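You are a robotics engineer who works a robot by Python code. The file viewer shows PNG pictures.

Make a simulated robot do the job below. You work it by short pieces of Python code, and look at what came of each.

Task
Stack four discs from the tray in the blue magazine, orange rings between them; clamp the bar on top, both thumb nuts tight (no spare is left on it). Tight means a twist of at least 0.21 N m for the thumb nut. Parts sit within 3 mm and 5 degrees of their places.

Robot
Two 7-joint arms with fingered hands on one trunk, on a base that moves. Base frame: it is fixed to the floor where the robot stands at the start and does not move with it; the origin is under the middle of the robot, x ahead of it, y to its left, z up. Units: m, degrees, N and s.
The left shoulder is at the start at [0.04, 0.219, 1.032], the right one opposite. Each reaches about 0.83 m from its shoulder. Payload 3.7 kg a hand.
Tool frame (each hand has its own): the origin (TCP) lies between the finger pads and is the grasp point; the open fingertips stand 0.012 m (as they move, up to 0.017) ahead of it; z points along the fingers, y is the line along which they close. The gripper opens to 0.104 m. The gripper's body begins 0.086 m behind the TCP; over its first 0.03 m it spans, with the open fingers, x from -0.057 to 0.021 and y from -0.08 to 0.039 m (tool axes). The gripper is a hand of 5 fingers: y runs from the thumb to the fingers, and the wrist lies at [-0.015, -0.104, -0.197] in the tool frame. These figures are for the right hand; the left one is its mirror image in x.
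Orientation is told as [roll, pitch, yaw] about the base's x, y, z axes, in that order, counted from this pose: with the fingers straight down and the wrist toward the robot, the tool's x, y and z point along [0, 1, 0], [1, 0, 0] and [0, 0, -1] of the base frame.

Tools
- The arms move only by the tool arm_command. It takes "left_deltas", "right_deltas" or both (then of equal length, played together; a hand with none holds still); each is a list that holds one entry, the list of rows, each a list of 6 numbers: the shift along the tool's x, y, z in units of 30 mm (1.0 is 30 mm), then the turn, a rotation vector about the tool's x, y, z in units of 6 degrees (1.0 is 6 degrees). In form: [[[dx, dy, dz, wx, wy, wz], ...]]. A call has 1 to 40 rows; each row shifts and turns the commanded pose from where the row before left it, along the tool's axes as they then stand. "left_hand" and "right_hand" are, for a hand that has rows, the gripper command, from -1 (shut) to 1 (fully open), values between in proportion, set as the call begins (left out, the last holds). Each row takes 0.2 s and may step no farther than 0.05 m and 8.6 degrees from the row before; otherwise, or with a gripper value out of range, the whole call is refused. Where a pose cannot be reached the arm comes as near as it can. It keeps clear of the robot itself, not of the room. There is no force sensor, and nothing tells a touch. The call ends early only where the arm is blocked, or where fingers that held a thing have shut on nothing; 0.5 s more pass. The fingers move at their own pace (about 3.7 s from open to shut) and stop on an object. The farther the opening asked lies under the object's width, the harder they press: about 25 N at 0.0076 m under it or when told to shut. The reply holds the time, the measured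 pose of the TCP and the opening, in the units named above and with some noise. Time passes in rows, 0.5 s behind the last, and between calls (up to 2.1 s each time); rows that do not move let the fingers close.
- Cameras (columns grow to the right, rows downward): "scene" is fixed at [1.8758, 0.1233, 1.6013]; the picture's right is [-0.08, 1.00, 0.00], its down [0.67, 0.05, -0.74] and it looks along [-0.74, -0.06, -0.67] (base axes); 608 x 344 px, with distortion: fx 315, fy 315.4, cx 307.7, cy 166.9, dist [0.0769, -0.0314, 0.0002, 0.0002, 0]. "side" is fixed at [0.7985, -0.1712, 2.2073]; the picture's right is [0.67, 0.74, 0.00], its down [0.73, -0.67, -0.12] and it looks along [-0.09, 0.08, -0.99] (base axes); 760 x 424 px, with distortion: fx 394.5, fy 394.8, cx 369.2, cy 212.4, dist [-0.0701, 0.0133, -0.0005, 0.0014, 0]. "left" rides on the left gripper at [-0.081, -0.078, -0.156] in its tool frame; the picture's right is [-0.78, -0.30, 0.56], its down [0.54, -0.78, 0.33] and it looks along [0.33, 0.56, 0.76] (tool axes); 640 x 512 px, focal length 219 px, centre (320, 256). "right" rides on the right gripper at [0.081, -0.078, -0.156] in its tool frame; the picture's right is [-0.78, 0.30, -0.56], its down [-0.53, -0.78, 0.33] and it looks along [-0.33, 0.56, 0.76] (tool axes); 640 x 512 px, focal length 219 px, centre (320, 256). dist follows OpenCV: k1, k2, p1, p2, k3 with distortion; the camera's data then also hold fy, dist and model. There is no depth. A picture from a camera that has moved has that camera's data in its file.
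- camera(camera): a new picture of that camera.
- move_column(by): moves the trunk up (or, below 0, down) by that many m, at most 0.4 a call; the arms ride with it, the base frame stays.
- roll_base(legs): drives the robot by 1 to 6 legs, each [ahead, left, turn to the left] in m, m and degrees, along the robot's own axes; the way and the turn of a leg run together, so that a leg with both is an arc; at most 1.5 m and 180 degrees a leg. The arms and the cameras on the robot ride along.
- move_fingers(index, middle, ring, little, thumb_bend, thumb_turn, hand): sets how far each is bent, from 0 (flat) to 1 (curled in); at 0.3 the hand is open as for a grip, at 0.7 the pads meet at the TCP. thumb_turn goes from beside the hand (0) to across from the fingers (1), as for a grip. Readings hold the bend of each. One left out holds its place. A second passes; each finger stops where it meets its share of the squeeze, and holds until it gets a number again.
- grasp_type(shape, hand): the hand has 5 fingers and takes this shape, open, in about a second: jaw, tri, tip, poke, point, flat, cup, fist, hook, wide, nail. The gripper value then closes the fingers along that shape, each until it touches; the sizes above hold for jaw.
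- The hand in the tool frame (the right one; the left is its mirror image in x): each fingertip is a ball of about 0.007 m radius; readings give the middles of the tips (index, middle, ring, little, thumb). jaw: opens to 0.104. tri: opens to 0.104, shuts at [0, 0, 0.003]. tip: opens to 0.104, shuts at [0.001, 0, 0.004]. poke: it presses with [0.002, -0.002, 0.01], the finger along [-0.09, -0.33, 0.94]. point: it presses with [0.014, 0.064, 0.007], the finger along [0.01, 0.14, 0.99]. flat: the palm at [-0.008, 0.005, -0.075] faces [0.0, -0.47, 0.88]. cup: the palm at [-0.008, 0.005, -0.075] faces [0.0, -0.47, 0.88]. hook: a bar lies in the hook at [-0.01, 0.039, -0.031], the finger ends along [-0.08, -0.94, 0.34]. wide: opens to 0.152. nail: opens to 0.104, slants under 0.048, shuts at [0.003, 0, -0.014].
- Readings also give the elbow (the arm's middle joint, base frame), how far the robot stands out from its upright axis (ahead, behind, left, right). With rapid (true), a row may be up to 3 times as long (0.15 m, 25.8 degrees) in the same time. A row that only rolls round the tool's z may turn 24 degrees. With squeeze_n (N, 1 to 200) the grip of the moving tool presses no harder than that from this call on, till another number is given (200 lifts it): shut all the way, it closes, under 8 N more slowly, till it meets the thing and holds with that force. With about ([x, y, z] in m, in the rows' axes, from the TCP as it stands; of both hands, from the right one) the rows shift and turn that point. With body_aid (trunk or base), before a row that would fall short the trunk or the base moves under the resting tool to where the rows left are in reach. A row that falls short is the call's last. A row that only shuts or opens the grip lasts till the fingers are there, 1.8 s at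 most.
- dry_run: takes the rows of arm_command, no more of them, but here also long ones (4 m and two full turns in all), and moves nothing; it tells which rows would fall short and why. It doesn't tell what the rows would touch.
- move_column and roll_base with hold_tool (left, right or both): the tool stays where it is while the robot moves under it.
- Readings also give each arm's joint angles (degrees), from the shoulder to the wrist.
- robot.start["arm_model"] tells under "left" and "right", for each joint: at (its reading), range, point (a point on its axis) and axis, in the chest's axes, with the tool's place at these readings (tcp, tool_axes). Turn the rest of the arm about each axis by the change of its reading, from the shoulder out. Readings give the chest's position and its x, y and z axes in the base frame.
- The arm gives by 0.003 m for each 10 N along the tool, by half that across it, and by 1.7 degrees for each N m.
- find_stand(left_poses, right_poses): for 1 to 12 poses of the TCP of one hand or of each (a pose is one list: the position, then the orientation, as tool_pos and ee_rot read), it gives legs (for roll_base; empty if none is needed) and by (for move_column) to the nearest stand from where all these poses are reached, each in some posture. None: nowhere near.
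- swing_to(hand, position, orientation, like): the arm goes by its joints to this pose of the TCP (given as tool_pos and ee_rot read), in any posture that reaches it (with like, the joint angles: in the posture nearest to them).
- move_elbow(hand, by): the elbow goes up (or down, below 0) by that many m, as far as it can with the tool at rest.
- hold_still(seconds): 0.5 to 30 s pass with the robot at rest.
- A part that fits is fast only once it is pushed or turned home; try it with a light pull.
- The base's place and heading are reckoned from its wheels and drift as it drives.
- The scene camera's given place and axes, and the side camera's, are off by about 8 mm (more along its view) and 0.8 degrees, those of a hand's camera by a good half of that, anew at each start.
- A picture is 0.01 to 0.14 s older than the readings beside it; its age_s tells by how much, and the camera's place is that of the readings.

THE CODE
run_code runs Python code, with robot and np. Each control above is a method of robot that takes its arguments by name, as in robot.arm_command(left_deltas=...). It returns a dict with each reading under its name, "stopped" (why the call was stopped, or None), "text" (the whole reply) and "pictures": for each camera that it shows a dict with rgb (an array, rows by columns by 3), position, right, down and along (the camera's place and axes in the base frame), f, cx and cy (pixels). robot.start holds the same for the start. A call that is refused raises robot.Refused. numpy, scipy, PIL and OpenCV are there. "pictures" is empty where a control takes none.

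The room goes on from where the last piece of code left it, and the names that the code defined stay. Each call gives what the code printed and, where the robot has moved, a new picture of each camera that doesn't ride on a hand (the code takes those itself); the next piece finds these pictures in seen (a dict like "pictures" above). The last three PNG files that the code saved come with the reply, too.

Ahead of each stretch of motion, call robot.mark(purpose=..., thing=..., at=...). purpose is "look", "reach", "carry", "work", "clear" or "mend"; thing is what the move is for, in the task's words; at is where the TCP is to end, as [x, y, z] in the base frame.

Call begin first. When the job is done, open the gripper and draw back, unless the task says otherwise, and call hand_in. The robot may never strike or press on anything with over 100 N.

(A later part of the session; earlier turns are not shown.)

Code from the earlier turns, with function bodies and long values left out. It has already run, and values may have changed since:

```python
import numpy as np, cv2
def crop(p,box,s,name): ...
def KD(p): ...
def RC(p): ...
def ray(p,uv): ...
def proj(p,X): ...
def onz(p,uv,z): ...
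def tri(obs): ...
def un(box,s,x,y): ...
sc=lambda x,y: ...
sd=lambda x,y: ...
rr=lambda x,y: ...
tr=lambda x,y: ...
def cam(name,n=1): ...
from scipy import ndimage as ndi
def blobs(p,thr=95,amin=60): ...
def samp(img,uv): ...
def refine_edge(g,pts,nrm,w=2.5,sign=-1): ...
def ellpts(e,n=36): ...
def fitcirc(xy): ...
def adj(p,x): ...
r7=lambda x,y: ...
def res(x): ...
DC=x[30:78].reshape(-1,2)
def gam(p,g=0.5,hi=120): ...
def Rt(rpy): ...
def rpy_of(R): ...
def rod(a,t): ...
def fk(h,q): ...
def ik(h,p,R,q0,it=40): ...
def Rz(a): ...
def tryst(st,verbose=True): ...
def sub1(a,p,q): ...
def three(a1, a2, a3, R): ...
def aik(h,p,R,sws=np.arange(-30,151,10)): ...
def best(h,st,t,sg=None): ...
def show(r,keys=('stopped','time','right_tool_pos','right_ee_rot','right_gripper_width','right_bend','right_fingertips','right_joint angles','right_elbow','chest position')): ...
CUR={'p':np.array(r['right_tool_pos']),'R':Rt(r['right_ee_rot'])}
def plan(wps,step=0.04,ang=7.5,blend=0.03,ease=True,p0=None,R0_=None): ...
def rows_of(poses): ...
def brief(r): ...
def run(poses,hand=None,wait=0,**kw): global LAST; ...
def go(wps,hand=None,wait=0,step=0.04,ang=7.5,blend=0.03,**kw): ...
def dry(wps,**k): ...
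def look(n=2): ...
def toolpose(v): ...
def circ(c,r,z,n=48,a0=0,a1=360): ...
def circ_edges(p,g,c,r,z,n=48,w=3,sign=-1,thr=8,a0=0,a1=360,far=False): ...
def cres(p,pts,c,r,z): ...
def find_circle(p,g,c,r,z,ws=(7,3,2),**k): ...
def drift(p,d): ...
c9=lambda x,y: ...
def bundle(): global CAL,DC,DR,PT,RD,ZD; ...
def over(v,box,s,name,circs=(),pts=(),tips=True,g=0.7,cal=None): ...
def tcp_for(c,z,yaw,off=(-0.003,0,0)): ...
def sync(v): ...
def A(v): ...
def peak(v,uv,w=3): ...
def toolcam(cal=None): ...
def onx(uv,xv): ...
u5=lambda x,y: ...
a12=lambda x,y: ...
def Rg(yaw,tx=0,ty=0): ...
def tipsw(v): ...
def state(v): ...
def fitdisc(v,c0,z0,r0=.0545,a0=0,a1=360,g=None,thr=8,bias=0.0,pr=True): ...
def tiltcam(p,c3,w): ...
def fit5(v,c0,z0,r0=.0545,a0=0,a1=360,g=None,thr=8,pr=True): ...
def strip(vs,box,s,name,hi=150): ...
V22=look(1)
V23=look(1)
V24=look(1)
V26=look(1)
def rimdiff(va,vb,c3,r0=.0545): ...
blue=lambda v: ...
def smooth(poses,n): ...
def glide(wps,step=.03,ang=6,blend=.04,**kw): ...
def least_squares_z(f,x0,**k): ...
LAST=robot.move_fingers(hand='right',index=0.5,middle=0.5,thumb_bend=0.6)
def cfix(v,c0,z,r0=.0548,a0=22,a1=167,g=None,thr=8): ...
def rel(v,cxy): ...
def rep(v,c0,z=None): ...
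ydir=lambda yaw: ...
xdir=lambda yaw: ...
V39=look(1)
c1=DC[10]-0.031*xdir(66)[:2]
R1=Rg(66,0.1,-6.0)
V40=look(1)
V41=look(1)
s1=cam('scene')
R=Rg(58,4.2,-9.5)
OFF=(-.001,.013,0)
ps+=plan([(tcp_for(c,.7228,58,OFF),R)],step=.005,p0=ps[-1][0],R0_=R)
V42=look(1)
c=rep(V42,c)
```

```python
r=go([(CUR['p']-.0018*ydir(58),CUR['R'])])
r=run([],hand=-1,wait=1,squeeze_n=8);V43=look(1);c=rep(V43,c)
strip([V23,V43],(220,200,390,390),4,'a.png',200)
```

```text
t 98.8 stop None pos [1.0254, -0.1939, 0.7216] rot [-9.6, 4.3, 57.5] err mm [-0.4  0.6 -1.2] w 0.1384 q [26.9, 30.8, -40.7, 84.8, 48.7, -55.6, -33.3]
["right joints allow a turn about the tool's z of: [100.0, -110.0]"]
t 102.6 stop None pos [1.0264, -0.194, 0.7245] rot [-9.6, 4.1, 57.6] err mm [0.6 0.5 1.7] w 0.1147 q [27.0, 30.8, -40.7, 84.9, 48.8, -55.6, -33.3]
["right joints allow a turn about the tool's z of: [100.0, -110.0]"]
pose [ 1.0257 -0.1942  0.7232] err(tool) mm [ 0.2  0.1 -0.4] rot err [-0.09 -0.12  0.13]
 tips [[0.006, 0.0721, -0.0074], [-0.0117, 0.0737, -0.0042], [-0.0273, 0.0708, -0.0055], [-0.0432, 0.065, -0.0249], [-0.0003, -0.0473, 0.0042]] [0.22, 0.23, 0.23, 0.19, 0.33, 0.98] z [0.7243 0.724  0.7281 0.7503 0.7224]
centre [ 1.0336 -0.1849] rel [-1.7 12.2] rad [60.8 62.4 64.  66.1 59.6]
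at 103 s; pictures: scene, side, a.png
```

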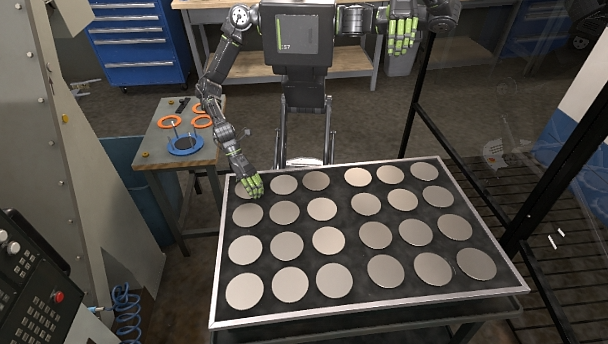

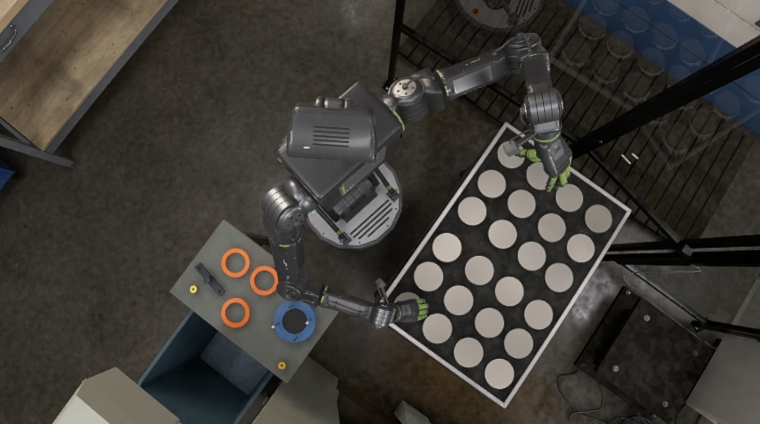

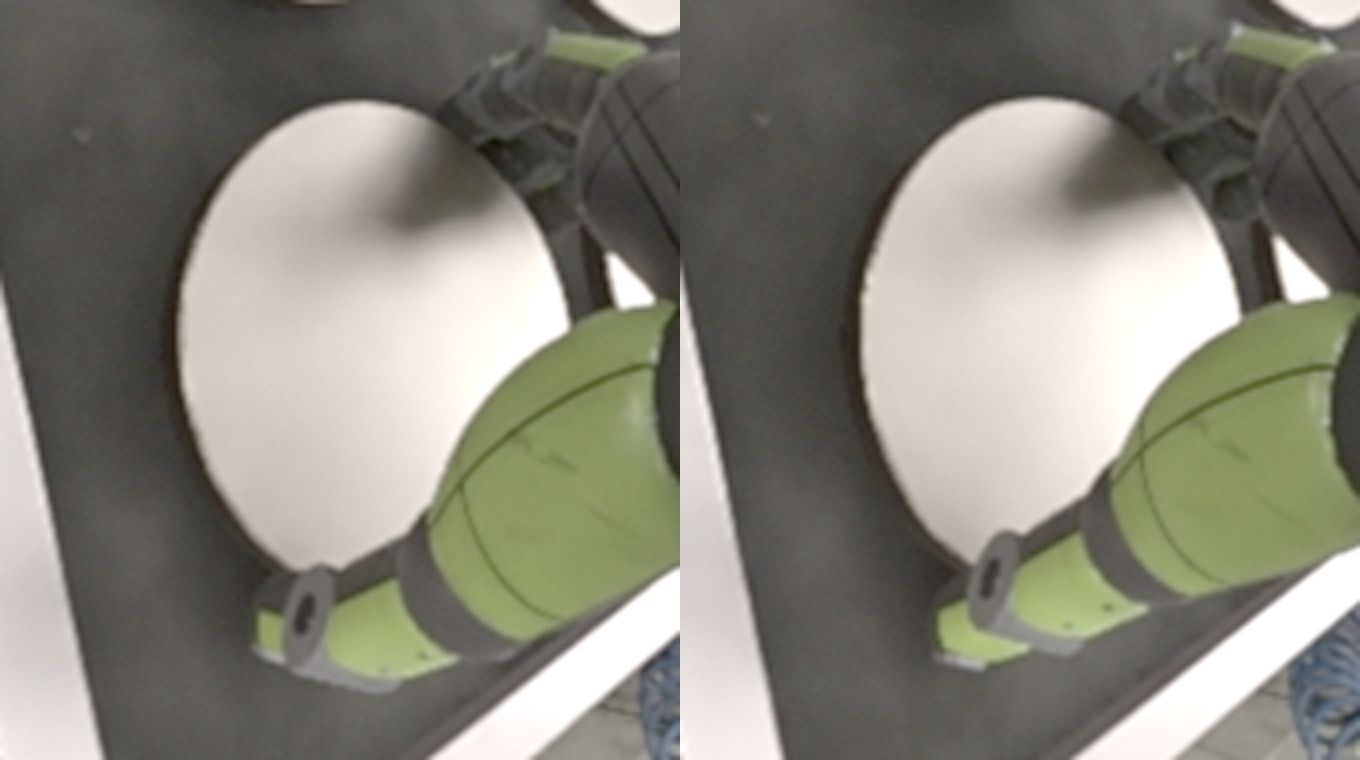

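```python
TC=toolcam()
def hole(v):
    t=np.array(v['rd']['right_fingertips'][4]);u=proj(TC,t+[.009,.002,-.02])[0];x,y=np.round(u).astype(int);w=13
    g=v['rgb'].mean(2);gr=v['rgb'][...,1]-v['rgb'][...,2]
    s=(ndi.gaussian_filter(g,(2.2,1.2))/ndi.gaussian_filter(np.minimum(g,np.median(g[y-4:y+5,x-4:x+5])*1.3),(5,3)))[y-w:y+w+1,x-6:x+7]
    j,i=np.unravel_index(s.argmin(),s.shape);return np.array([x-6+i,y-w+j],float)
def slant(v):
    t=np.array(v['rd']['right_fingertips'][4]);u=hole(v);j=onx(u,.009+0*t[0]);return u,np.degrees(np.arctan2((t-j)[1],.020)).round(0)
V44=look(1)
for n in(4,5,7,10,11,14,18,23,25,26,32,37,39,43,44): v=globals()['V%d'%n];print(n,v['rd']['right_fingertips'][4],v['rd']['right_bend'][4],slant(v))
strip([V23,V43,V44],(260,310,330,390),6,'a.png')
```

```text
4 [0.0007, -0.0591, 0.0016] 0.3 (array([293., 357.]), np.float64(-15.0))
5 [-0.0002, -0.0532, 0.003] 0.35 (array([296., 350.]), np.float64(-11.0))
7 [0.0009, -0.0509, 0.0042] 0.34 (array([295., 350.]), np.float64(-5.0))
10 [-0.0005, -0.0617, 0.0009] 0.28 (array([293., 361.]), np.float64(-16.0))
11 [0.0006, -0.0574, 0.0026] 0.33 (array([294., 356.]), np.float64(-12.0))
14 [-0.0005, -0.0541, 0.004] 0.31 (array([295., 351.]), np.float64(-12.0))
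18 [-0.0002, -0.0555, 0.0032] 0.32 (array([295., 352.]), np.float64(-14.0))
23 [-0.0008, -0.047, 0.0032] 0.35 (array([295., 354.]), np.float64(13.0))
25 [0.0, -0.0464, 0.0032] 0.35 (array([296., 353.]), np.float64(13.0))
26 [-0.0002, -0.0457, 0.0035] 0.37 (array([296., 351.]), np.float64(12.0))
32 [-0.0004, -0.0553, -0.0004] 0.38 (array([294., 364.]), np.float64(7.0))
37 [-0.0002, -0.0537, 0.0007] 0.38 (array([294., 364.]), np.float64(12.0))
39 [0.0003, -0.0552, 0.0022] 0.38 (array([294., 361.]), np.float64(3.0))
43 [-0.0003, -0.0473, 0.0042] 0.33 (array([297., 344.]), np.float64(-6.0))
44 [-0.0003, -0.0473, 0.0042] 0.33 (array([297., 344.]), np.float64(-6.0))
at 103 s; pictures: a.png
```

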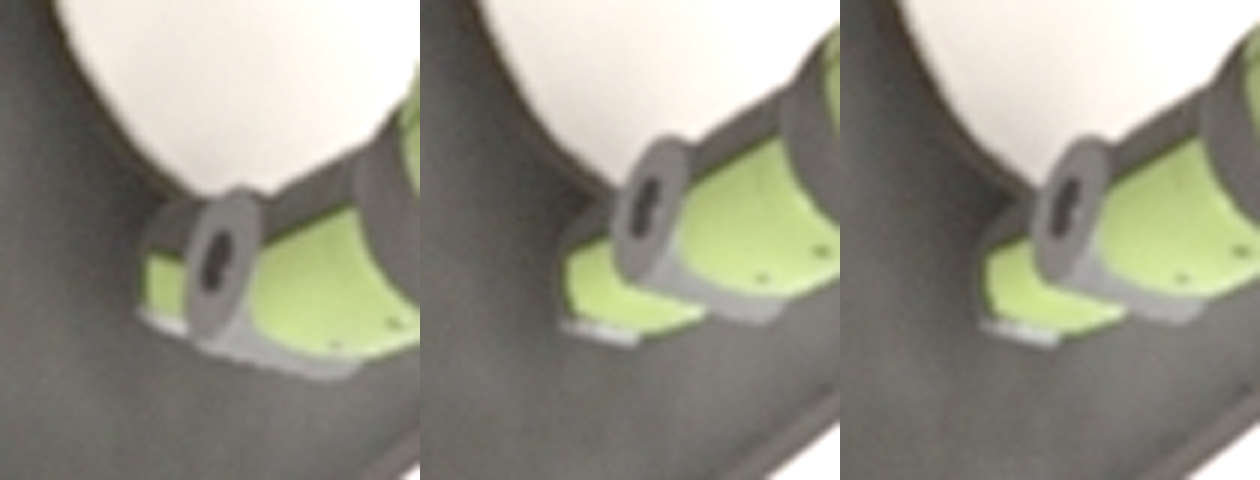

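```python
R=Rg(58,5.2,-9.0)
r=go([(np.r_[CUR['p'][:2],.7150],R)],step=.004,hand=-1,wait=3);V45=look(1);c=rep(V45,c);print(slant(V45))
strip([V24,V43,V45],(260,310,330,390),6,'a.png');strip([V24,V43,V45],(315,200,385,275),6,'b.png',110)
```

```text
t 103.7 stop None pos [1.0265, -0.1934, 0.7211] rot [-9.4, 4.4, 57.5] err mm [0.7 1.1 6.1] w 0.1139 q [27.4, 30.4, -40.9, 83.7, 49.1, -55.6, -33.9]
["right joints allow a turn about the tool's z of: [100.0, -100.0]"]
pose [ 1.0266 -0.1929  0.722 ] err(tool) mm [-1.   1.2 -7. ] rot err [-0.73 -0.47  0.13]
 tips [[0.0067, 0.0726, -0.0066], [-0.0117, 0.0737, -0.0042], [-0.0273, 0.0708, -0.0055], [-0.0432, 0.065, -0.0249], [-0.0003, -0.0473, 0.0042]] [0.22, 0.23, 0.23, 0.2, 0.33, 0.98] z [0.7217 0.7223 0.7264 0.7485 0.7216]
centre [ 1.0345 -0.183 ] rel [-1.4 12.7] rad [60.8 62.  63.6 66.  60.2]
(array([297., 343.]), np.float64(-8.0))
at 104 s; pictures: scene, side, a.png, b.png
```

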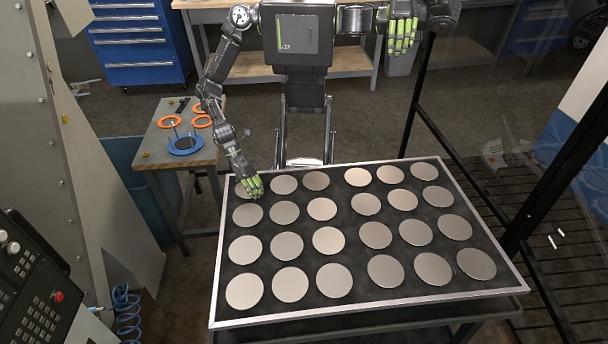

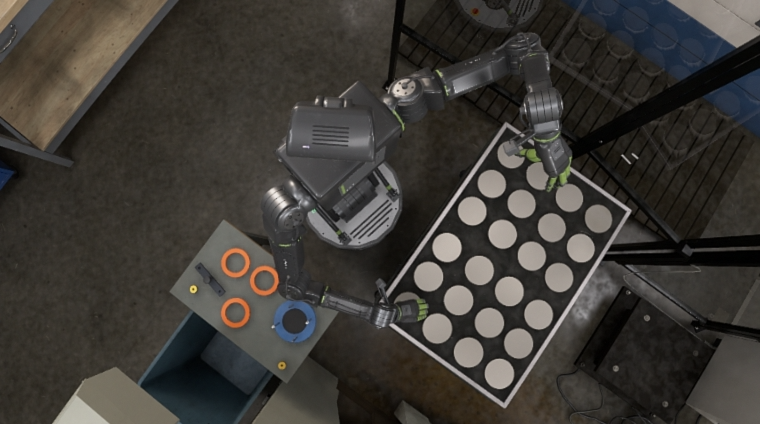

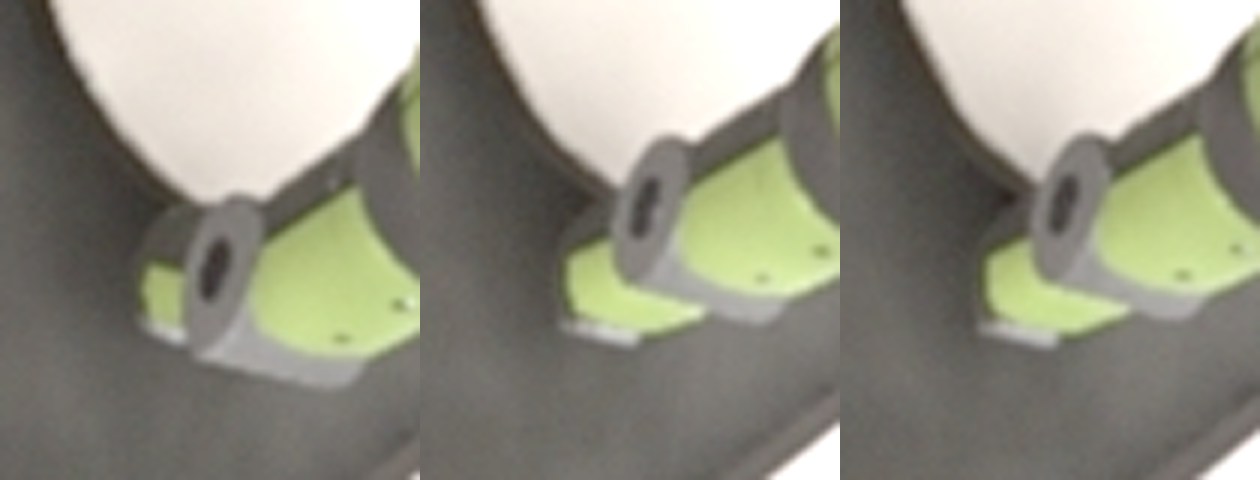

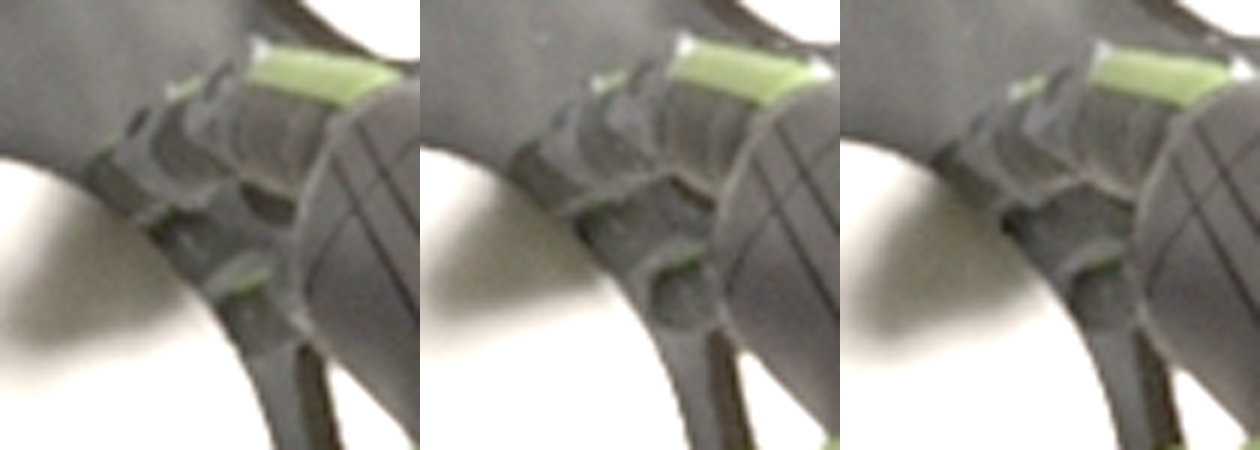

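```python
TH=np.array([0,-.047,.0042])
def at_thumb(t,yaw,tx,ty): R=Rg(yaw,tx,ty);return (np.array(t)-R@TH,R)
r=run([],hand=-1,wait=1,squeeze_n=25);V46=look(1);c=rep(V46,c);print(slant(V46))
t0=tipsw(V46)[4].copy();t0[2]=.7210
n_rel=np.array([(DC[10]-c)@xdir(58)[:2],(DC[10]-c)@ydir(58)[:2]]);mv=(n_rel[0]-.063)*xdir(58)+(n_rel[1]-.023)*ydir(58);u=mv/np.linalg.norm(mv);print(n_rel,mv)
robot.mark(purpose='carry',thing='first disc',at=list(at_thumb(t0+mv,58,2.1,-3)[0]))
r=glide([(*at_thumb(t0,58,-1.9,-9.0),.004),(*at_thumb(t0+.037*u,58,-1.9,-8.5),.012)],ang=2,blend=.002)
V47=look(1);state(V47);fit5(V47,c+.037*u[:2],ZD+.006,a0=20,a1=225)
crop(V47,(160,160,440,440),4,'a.png');strip([V45,V46,V47],(315,200,385,275),6,'b.png',110)
```

```text
t 104.4 stop None pos [1.0262, -0.1945, 0.7222] rot [-9.3, 4.6, 57.6] err mm [0.4 0.  7.2] w 0.1238 q [27.4, 30.4, -40.9, 83.8, 49.0, -55.8, -33.8]
["right joints allow a turn about the tool's z of: [100.0, -100.0]"]
pose [ 1.0265 -0.1946  0.7222] err(tool) mm [-1.8 -0.3 -7. ] rot err [-0.55 -0.4   0.07]
 tips [[0.0061, 0.0716, -0.0056], [-0.0117, 0.0737, -0.0042], [-0.0269, 0.0684, -0.006], [-0.0432, 0.065, -0.0249], [-0.0005, -0.045, 0.0056]] [0.22, 0.22, 0.25, 0.2, 0.0, 0.99] z [0.721  0.7223 0.727  0.7485 0.7204]
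centre [ 1.035  -0.1841] rel [-1.5 13.4] rad [58.9 61.2 60.6 65.4 58.7]
(array([297., 345.]), np.float64(3.0))
[0.0964 0.0965] [0.0106 0.08   0.    ]
t 106.9 stop None pos [1.0324, -0.161, 0.7245] rot [-8.7, -0.8, 57.9] err mm [-0.1 -4.2 -2.2] w 0.1231 q [26.3, 28.0, -40.3, 84.2, 49.7, -52.0, -34.0]
["right joints allow a turn about the tool's z of: [80.0, -140.0]"]
pose [ 1.0327 -0.1602  0.7268] err(tool) mm [-1.9 -2.8  0.2] rot err [ 1.03 -0.41  0.06]
 tips [[0.006, 0.0712, -0.0068], [-0.0124, 0.0712, -0.0031], [-0.0268, 0.0658, -0.0035], [-0.0432, 0.065, -0.0249], [-0.0016, -0.0473, 0.0042]] [0.24, 0.24, 0.26, 0.2, 0.0, 0.99] z [0.7337 0.7329 0.7354 0.7591 0.7222]
disc [ 1.0414 -0.1515  0.7273] rise toward tool x,y deg [1.7 5.2] in tool [-2.8 12.   0.1] tips h [ 0.6  0.4  3.8 27.9  0.2] rad [60.3 60.1 58.9 65.5 59.4] 73 0.35
at 107 s; pictures: scene, side, a.png, b.png
```

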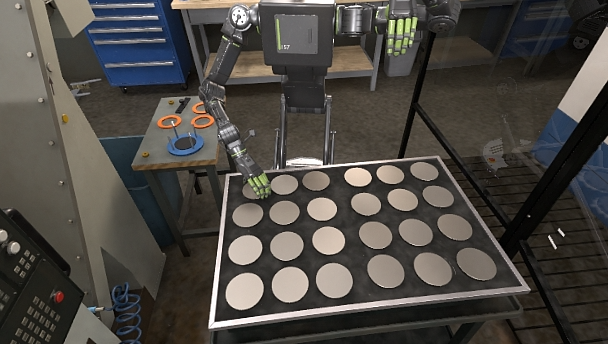

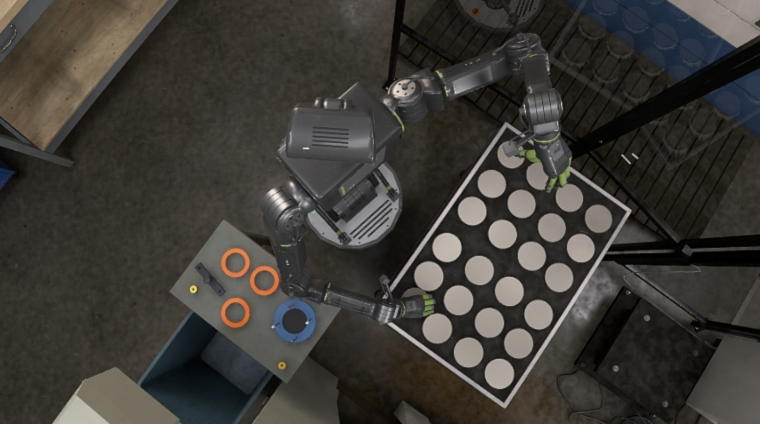

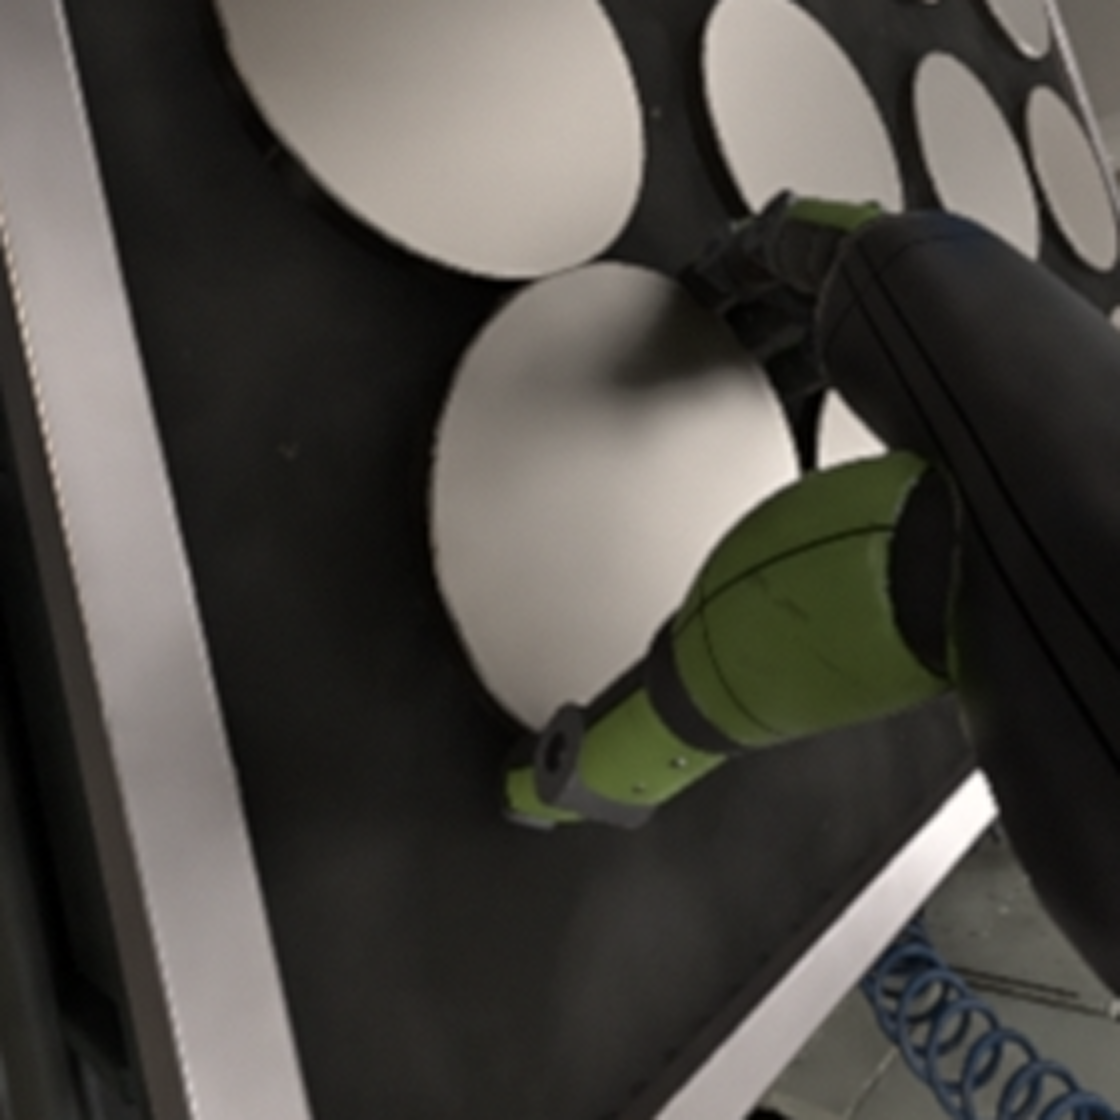

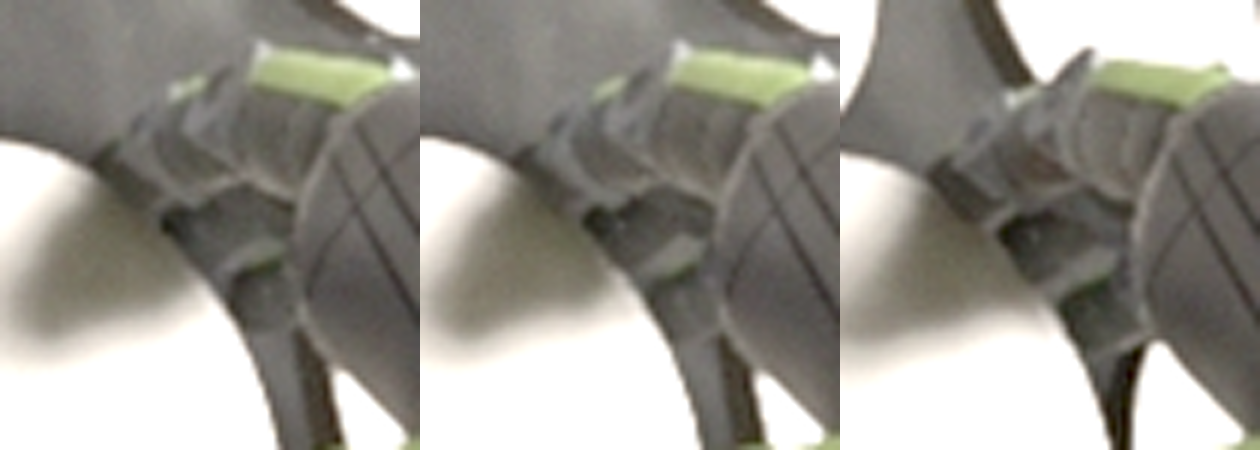

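```python
for v in(V46,V47):
  for j in(10,7): f=find_circle(A(v),v['rgb'].mean(2),DC[j],.0545,ZD,a0=30 if j==7 else 0,a1=230 if j==7 else 360);print(j,(f[0]-DC[j])*1e3,f[1])
strip([V46,V47],(240,195,340,275),7,'a.png',200);strip([V45,V46,V47],(260,310,330,390),6,'b.png')
```

```text
10 [ 0.6485 -0.1504] 0.05444680685199868
7 [ 1.7587 -1.4267] 0.056153521316255575
10 [1.3624 3.4901] 0.054516189067618334
7 [3.3703 0.8388] 0.05628146913527753
at 107 s; pictures: a.png, b.png
```

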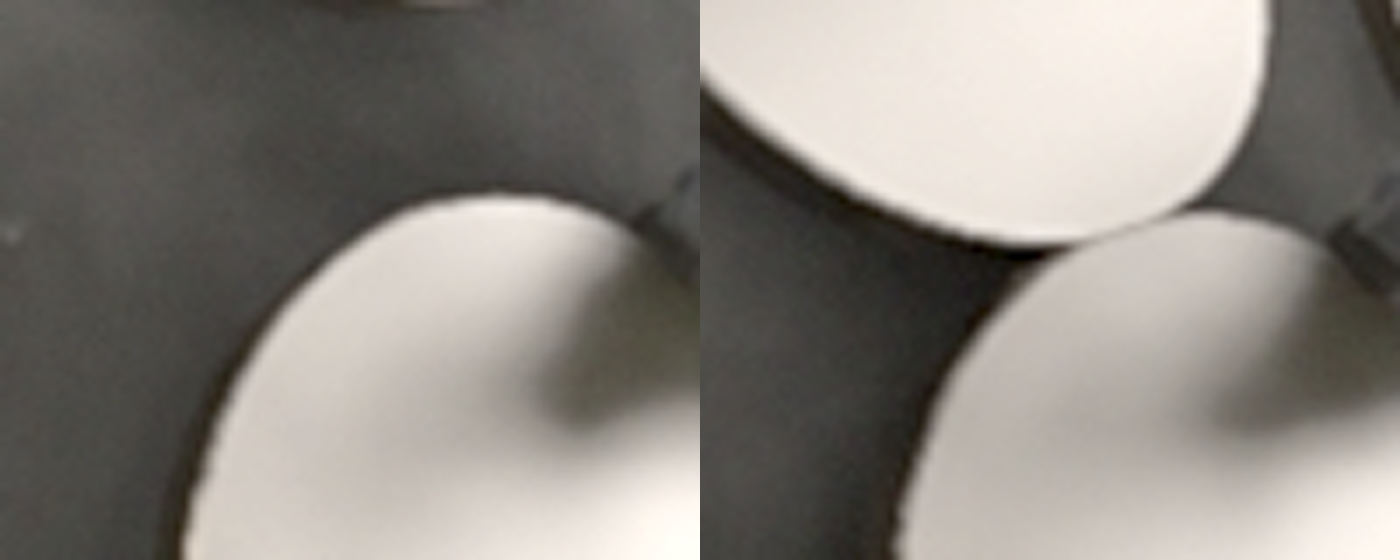

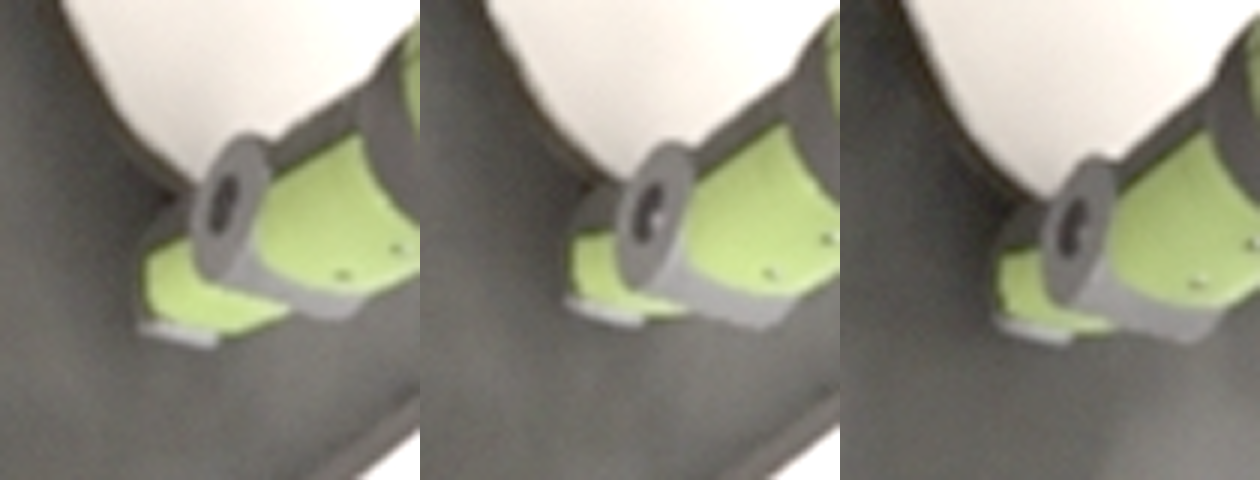

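```python
up=np.array([0,0,.0005])
r=go([(*at_thumb(t0+.037*u+up,58,-3.6,-8.0),.004),(*at_thumb(t0+.052*u+up,58,-3.6,-7.0),.008)],ang=2,blend=0)
V48=look(1);state(V48);fit5(V48,c+.05*u[:2],ZD+.006,a0=20,a1=225)
crop(V48,(160,160,440,440),3,'a.png')
f=find_circle(A(V48),V48['rgb'].mean(2),DC[10],.0545,ZD,a0=0,a1=230);print((f[0]-DC[10])*1e3)
if np.linalg.norm(f[0]-DC[10])<.008:
    r=go([(*at_thumb(t0+mv+.002*u+up,58,1.8,-3.0),.008)],hand=-1,squeeze_n=6,ang=2)
    V49=look(1);state(V49);fit5(V49,c+mv[:2],ZD+.006,a0=20,a1=225)
    crop(V49,(160,160,440,440),4,'b.png');strip([V47,V48,V49],(315,200,385,275),6,'c.png',110)
```

```text
t 108.2 stop None pos [1.0334, -0.145, 0.7277] rot [-7.1, -2.6, 58.4] err mm [-1.1 -2.9 -0.9] w 0.1233 q [27.1, 26.5, -40.4, 82.8, 51.8, -51.6, -34.9]
["right joints allow a turn about the tool's z of: [80.0, -110.0]"]
pose [ 1.0331 -0.1441  0.728 ] err(tool) mm [ 0.2 -2.4  0.5] rot err [ 1.02 -0.1  -0.22]
 tips [[0.0059, 0.0718, -0.0058], [-0.0131, 0.072, -0.0044], [-0.0275, 0.0656, -0.0038], [-0.0432, 0.065, -0.0249], [0.0015, -0.0458, 0.005]] [0.23, 0.23, 0.26, 0.2, 0.01, 0.98] z [0.7362 0.7372 0.7381 0.7609 0.7208]
disc [ 1.0434 -0.133   0.7252] rise toward tool x,y deg [1.9 8.3] in tool [-2.5 14.8  3.8] tips h [ 2.4  3.9  6.2 29.5  4.3] rad [58.4 58.6 56.8 64.3 60.6] 67 0.29
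[-3.4284 13.1582]
at 108 s; pictures: scene, side, a.png
```

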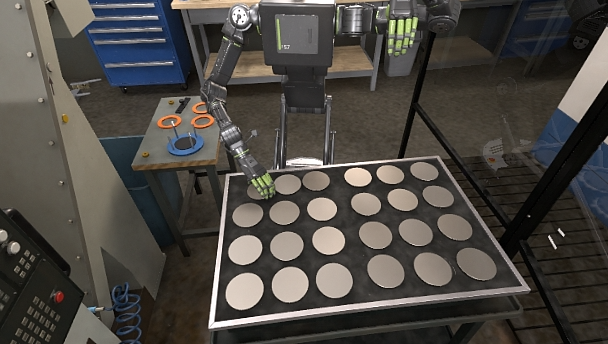

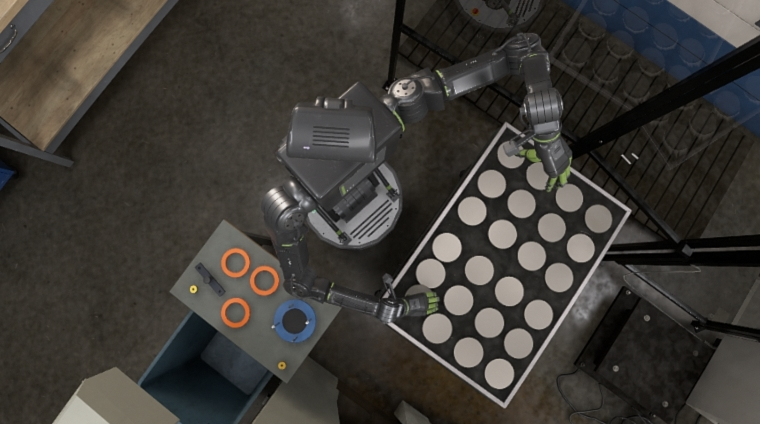

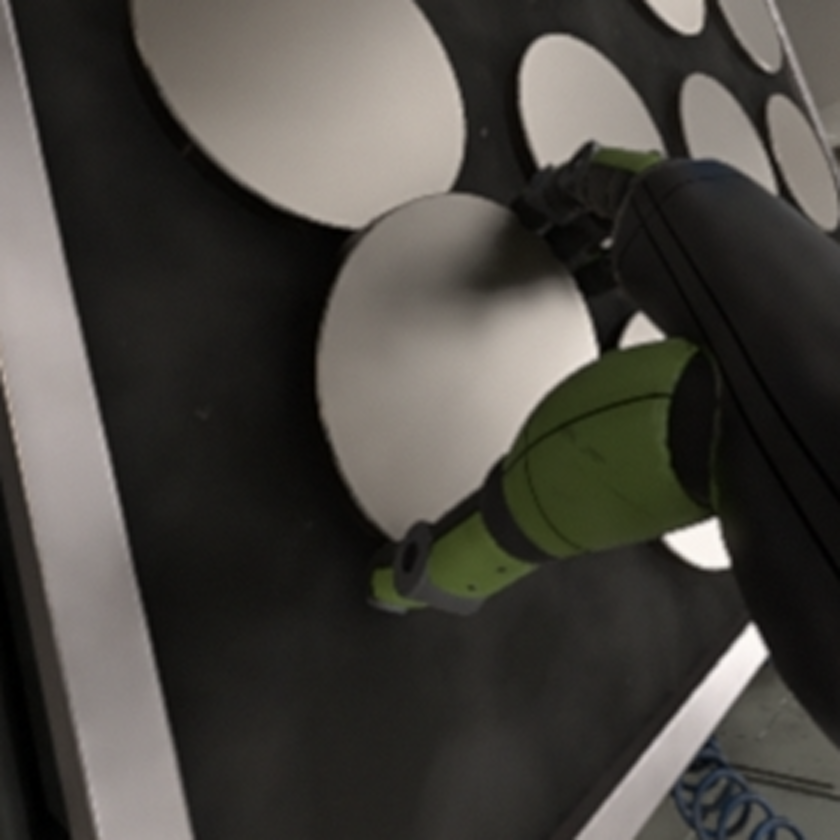

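```python
DC[10]=DC[10]+[-.0034,.012]
OFF=(-.002,.013,0);c1=DC[10]-0.031*xdir(66)[:2];cn=np.array([1.0425,-.1345])
robot.mark(purpose='carry',thing='first disc',at=list(tcp_for(c1,.7355,66,OFF)))
try: r=glide([(tcp_for(cn,.7362,58,OFF),Rg(58,4.2,-8.7),.004),(tcp_for(c1,.7358,66,OFF),Rg(66,4.3,-9.2),.016)],ang=2.5,blend=.002)
except RuntimeError: show(LAST)
V49=look(1);state(V49);fit5(V49,c1,ZD+.014,a0=28,a1=233)
crop(V49,(160,160,440,440),4,'b.png');strip([V47,V48,V49],(315,200,385,275),6,'c.png',110)
```

```text
t 111.0 stop None pos [1.0215, -0.0643, 0.7352] rot [-9.3, 4.5, 65.2] err mm [-0.7 -1.4 -0.6] w 0.1247 q [32.7, 16.7, -48.2, 81.7, 40.9, -60.4, -28.7]
["right joints allow a turn about the tool's z of: [80.0, -80.0]"]
pose [ 1.0222 -0.063   0.7349] err(tool) mm [0.1 0.  0.9] rot err [ 0.21 -0.05  0.23]
 tips [[0.0057, 0.0738, -0.0075], [-0.0099, 0.074, -0.0047], [-0.0266, 0.0666, -0.0043], [-0.0432, 0.065, -0.0249], [0.0002, -0.0434, 0.0046]] [0.21, 0.22, 0.25, 0.2, 0.02, 0.99] z [0.7356 0.7353 0.7382 0.7613 0.7337]
disc [ 1.029  -0.0511  0.7399] rise toward tool x,y deg [-1.3 -1.1] in tool [-2.2 13.2 -5.8] tips h [-2.9 -3.6 -1.2 21.5 -7.4] rad [61.1 61.2 58.8 65.3 57.1] 65 0.28
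at 111 s; pictures: scene, side, b.png, c.png
```

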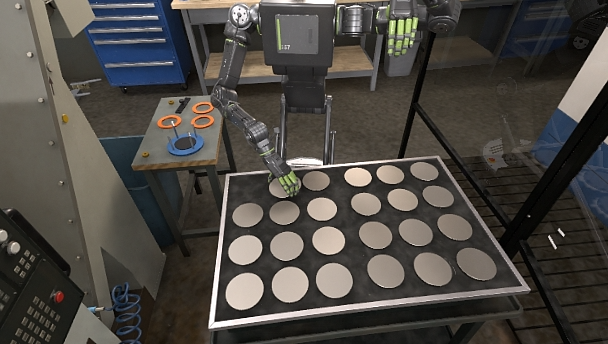

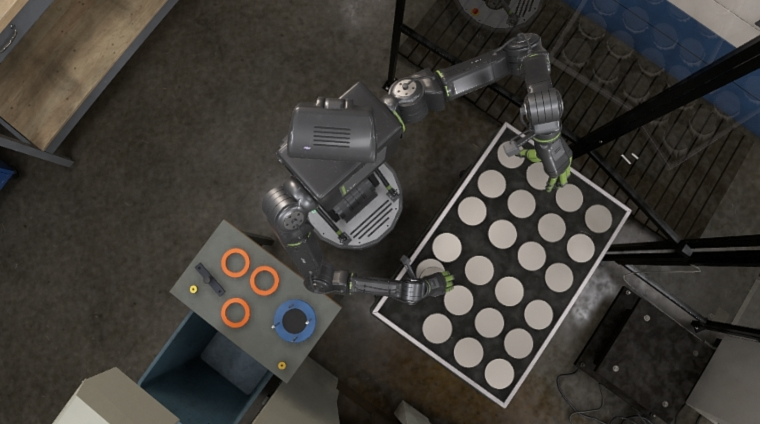

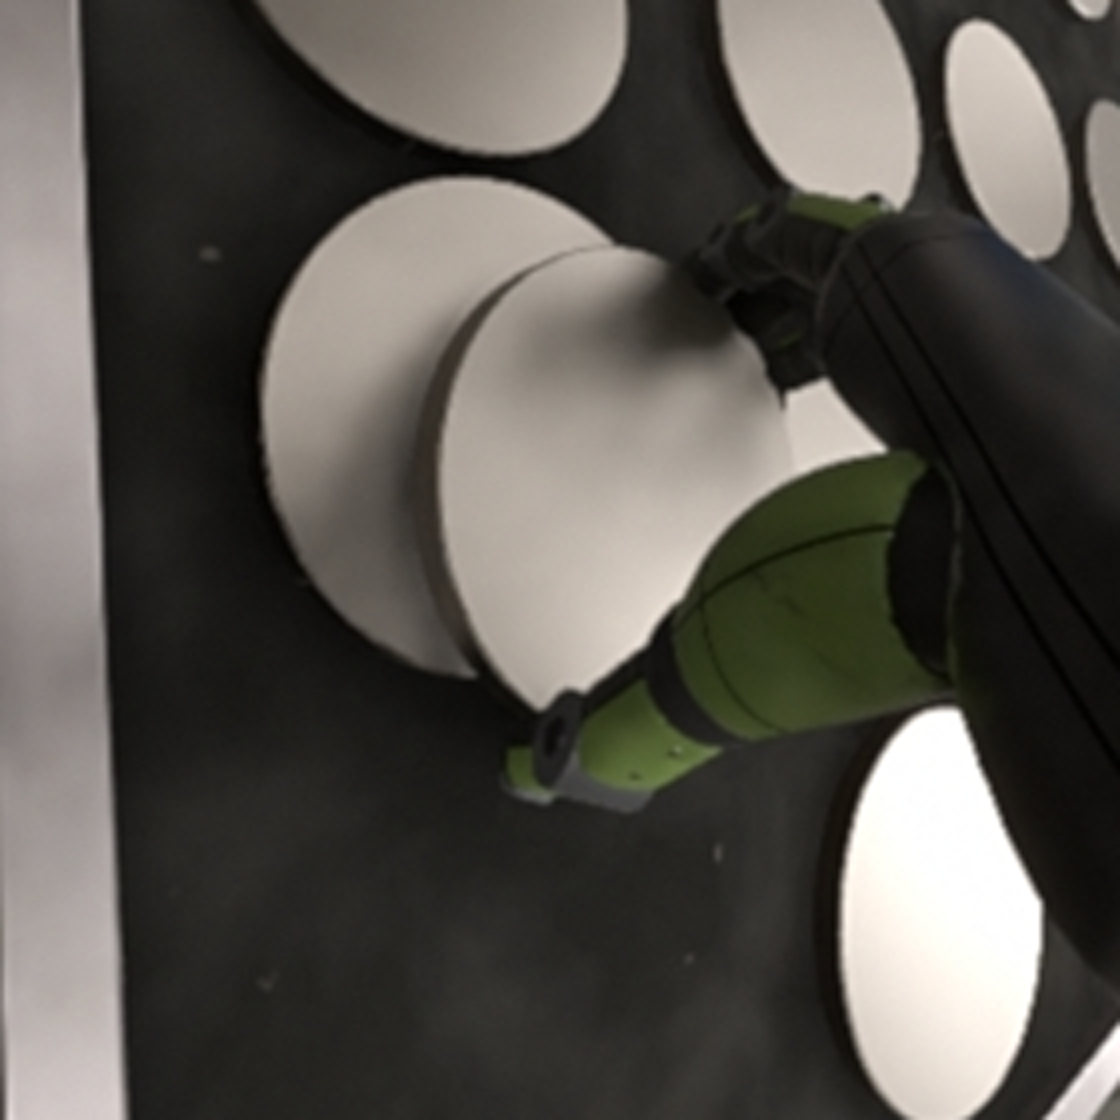

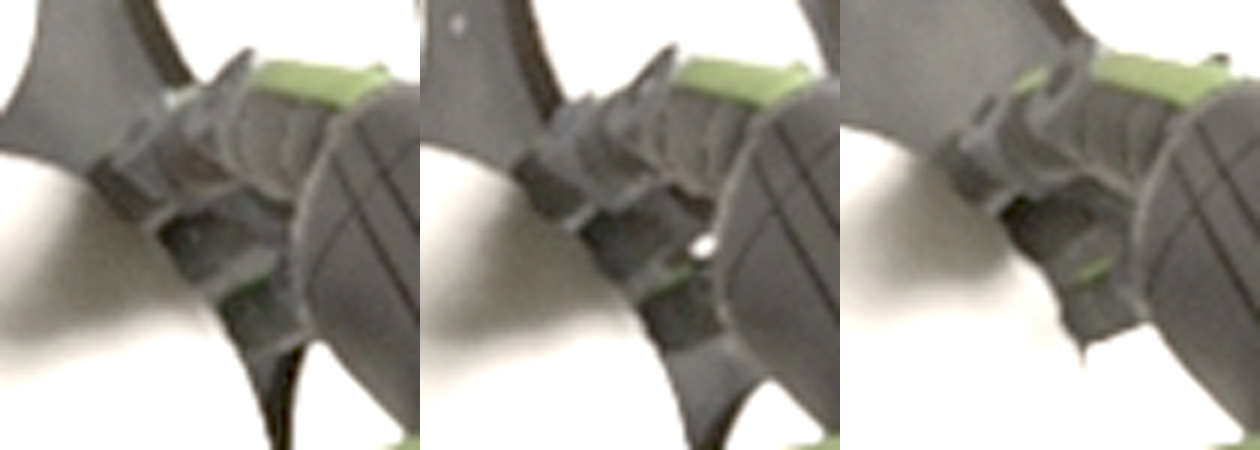

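```python
p=A(V49);g=V49['rgb'].mean(2);cx=cfix(V49,c1,.7357,a0=40,a1=140);print(cx)
hs=np.arange(-.004,.016,.001);print(np.array([samp(g,proj(p,circ(cx,.0548,.7357-h,20,66+85,66+125))).mean() for h in hs]).round().astype(int))
r=go([(np.r_[CUR['p'][:2],.7295],CUR['R'])],step=.004)
r=go([(np.r_[CUR['p'][:2],.7245],Rg(66,4.6,-7.5))],step=.002,hand=-1,squeeze_n=1,wait=1);V50=look(1);state(V50)
r=run([],hand=-1,wait=1,squeeze_n=25);V51=look(1);state(V51);print(slant(V51))
strip([V49,V50,V51],(260,310,330,390),6,'a.png');strip([V49,V50,V51],(315,200,385,275),6,'c.png',110);crop(V51,(160,160,440,440),4,'b.png')
```

```text
[ 1.0311 -0.0499]
[160 158 150 132 105  80  60  52  49  48  48  48  48  49  52  58  64  69  72  75]
t 111.9 stop None pos [1.0216, -0.0638, 0.7316] rot [-9.3, 4.2, 65.4] err mm [-0.6 -0.9  2.1] w 0.1243 q [32.4, 16.6, -48.2, 81.1, 40.8, -59.5, -29.1]
["right joints allow a turn about the tool's z of: [80.0, -80.0]"]
t 113.3 stop None pos [1.0223, -0.0621, 0.725] rot [-7.7, 4.4, 65.9] err mm [0.1 0.8 0.5] w 0.1129 q [32.9, 15.9, -48.1, 78.5, 43.2, -59.1, -31.1]
["right joints allow a turn about the tool's z of: [80.0, -70.0]"]
pose [ 1.0228 -0.0619  0.7255] err(tool) mm [-0.3  1.  -1. ] rot err [-0.22 -0.3  -0.12]
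 tips [[0.0057, 0.0738, -0.0075], [-0.0118, 0.0724, -0.0035], [-0.0272, 0.0683, -0.0051], [-0.0432, 0.065, -0.0249], [-0.0008, -0.0549, 0.0035]] [0.21, 0.22, 0.24, 0.2, 0.32, 0.97] z [0.7265 0.725  0.729  0.7509 0.7263]
t 114.5 stop None pos [1.0225, -0.0623, 0.7256] rot [-7.7, 4.2, 65.9] err mm [0.3 0.6 1.1] w 0.1235 q [32.8, 16.0, -48.1, 78.5, 43.3, -59.1, -31.1]
["right joints allow a turn about the tool's z of: [80.0, -70.0]"]
pose [ 1.0216 -0.0629  0.7242] err(tool) mm [ 0.5 -0.2  0.2] rot err [-0.12 -0.33 -0.11]
 tips [[0.0066, 0.0723, -0.0059], [-0.012, 0.0722, -0.0036], [-0.0278, 0.0661, -0.0038], [-0.0432, 0.065, -0.0249], [0.001, -0.0462, 0.0054]] [0.23, 0.23, 0.26, 0.2, 0.05, 0.99] z [0.7235 0.7238 0.7266 0.7496 0.7224]
(array([297., 346.]), np.float64(1.0))
at 114 s; pictures: scene, side, a.png, c.png, b.png
```

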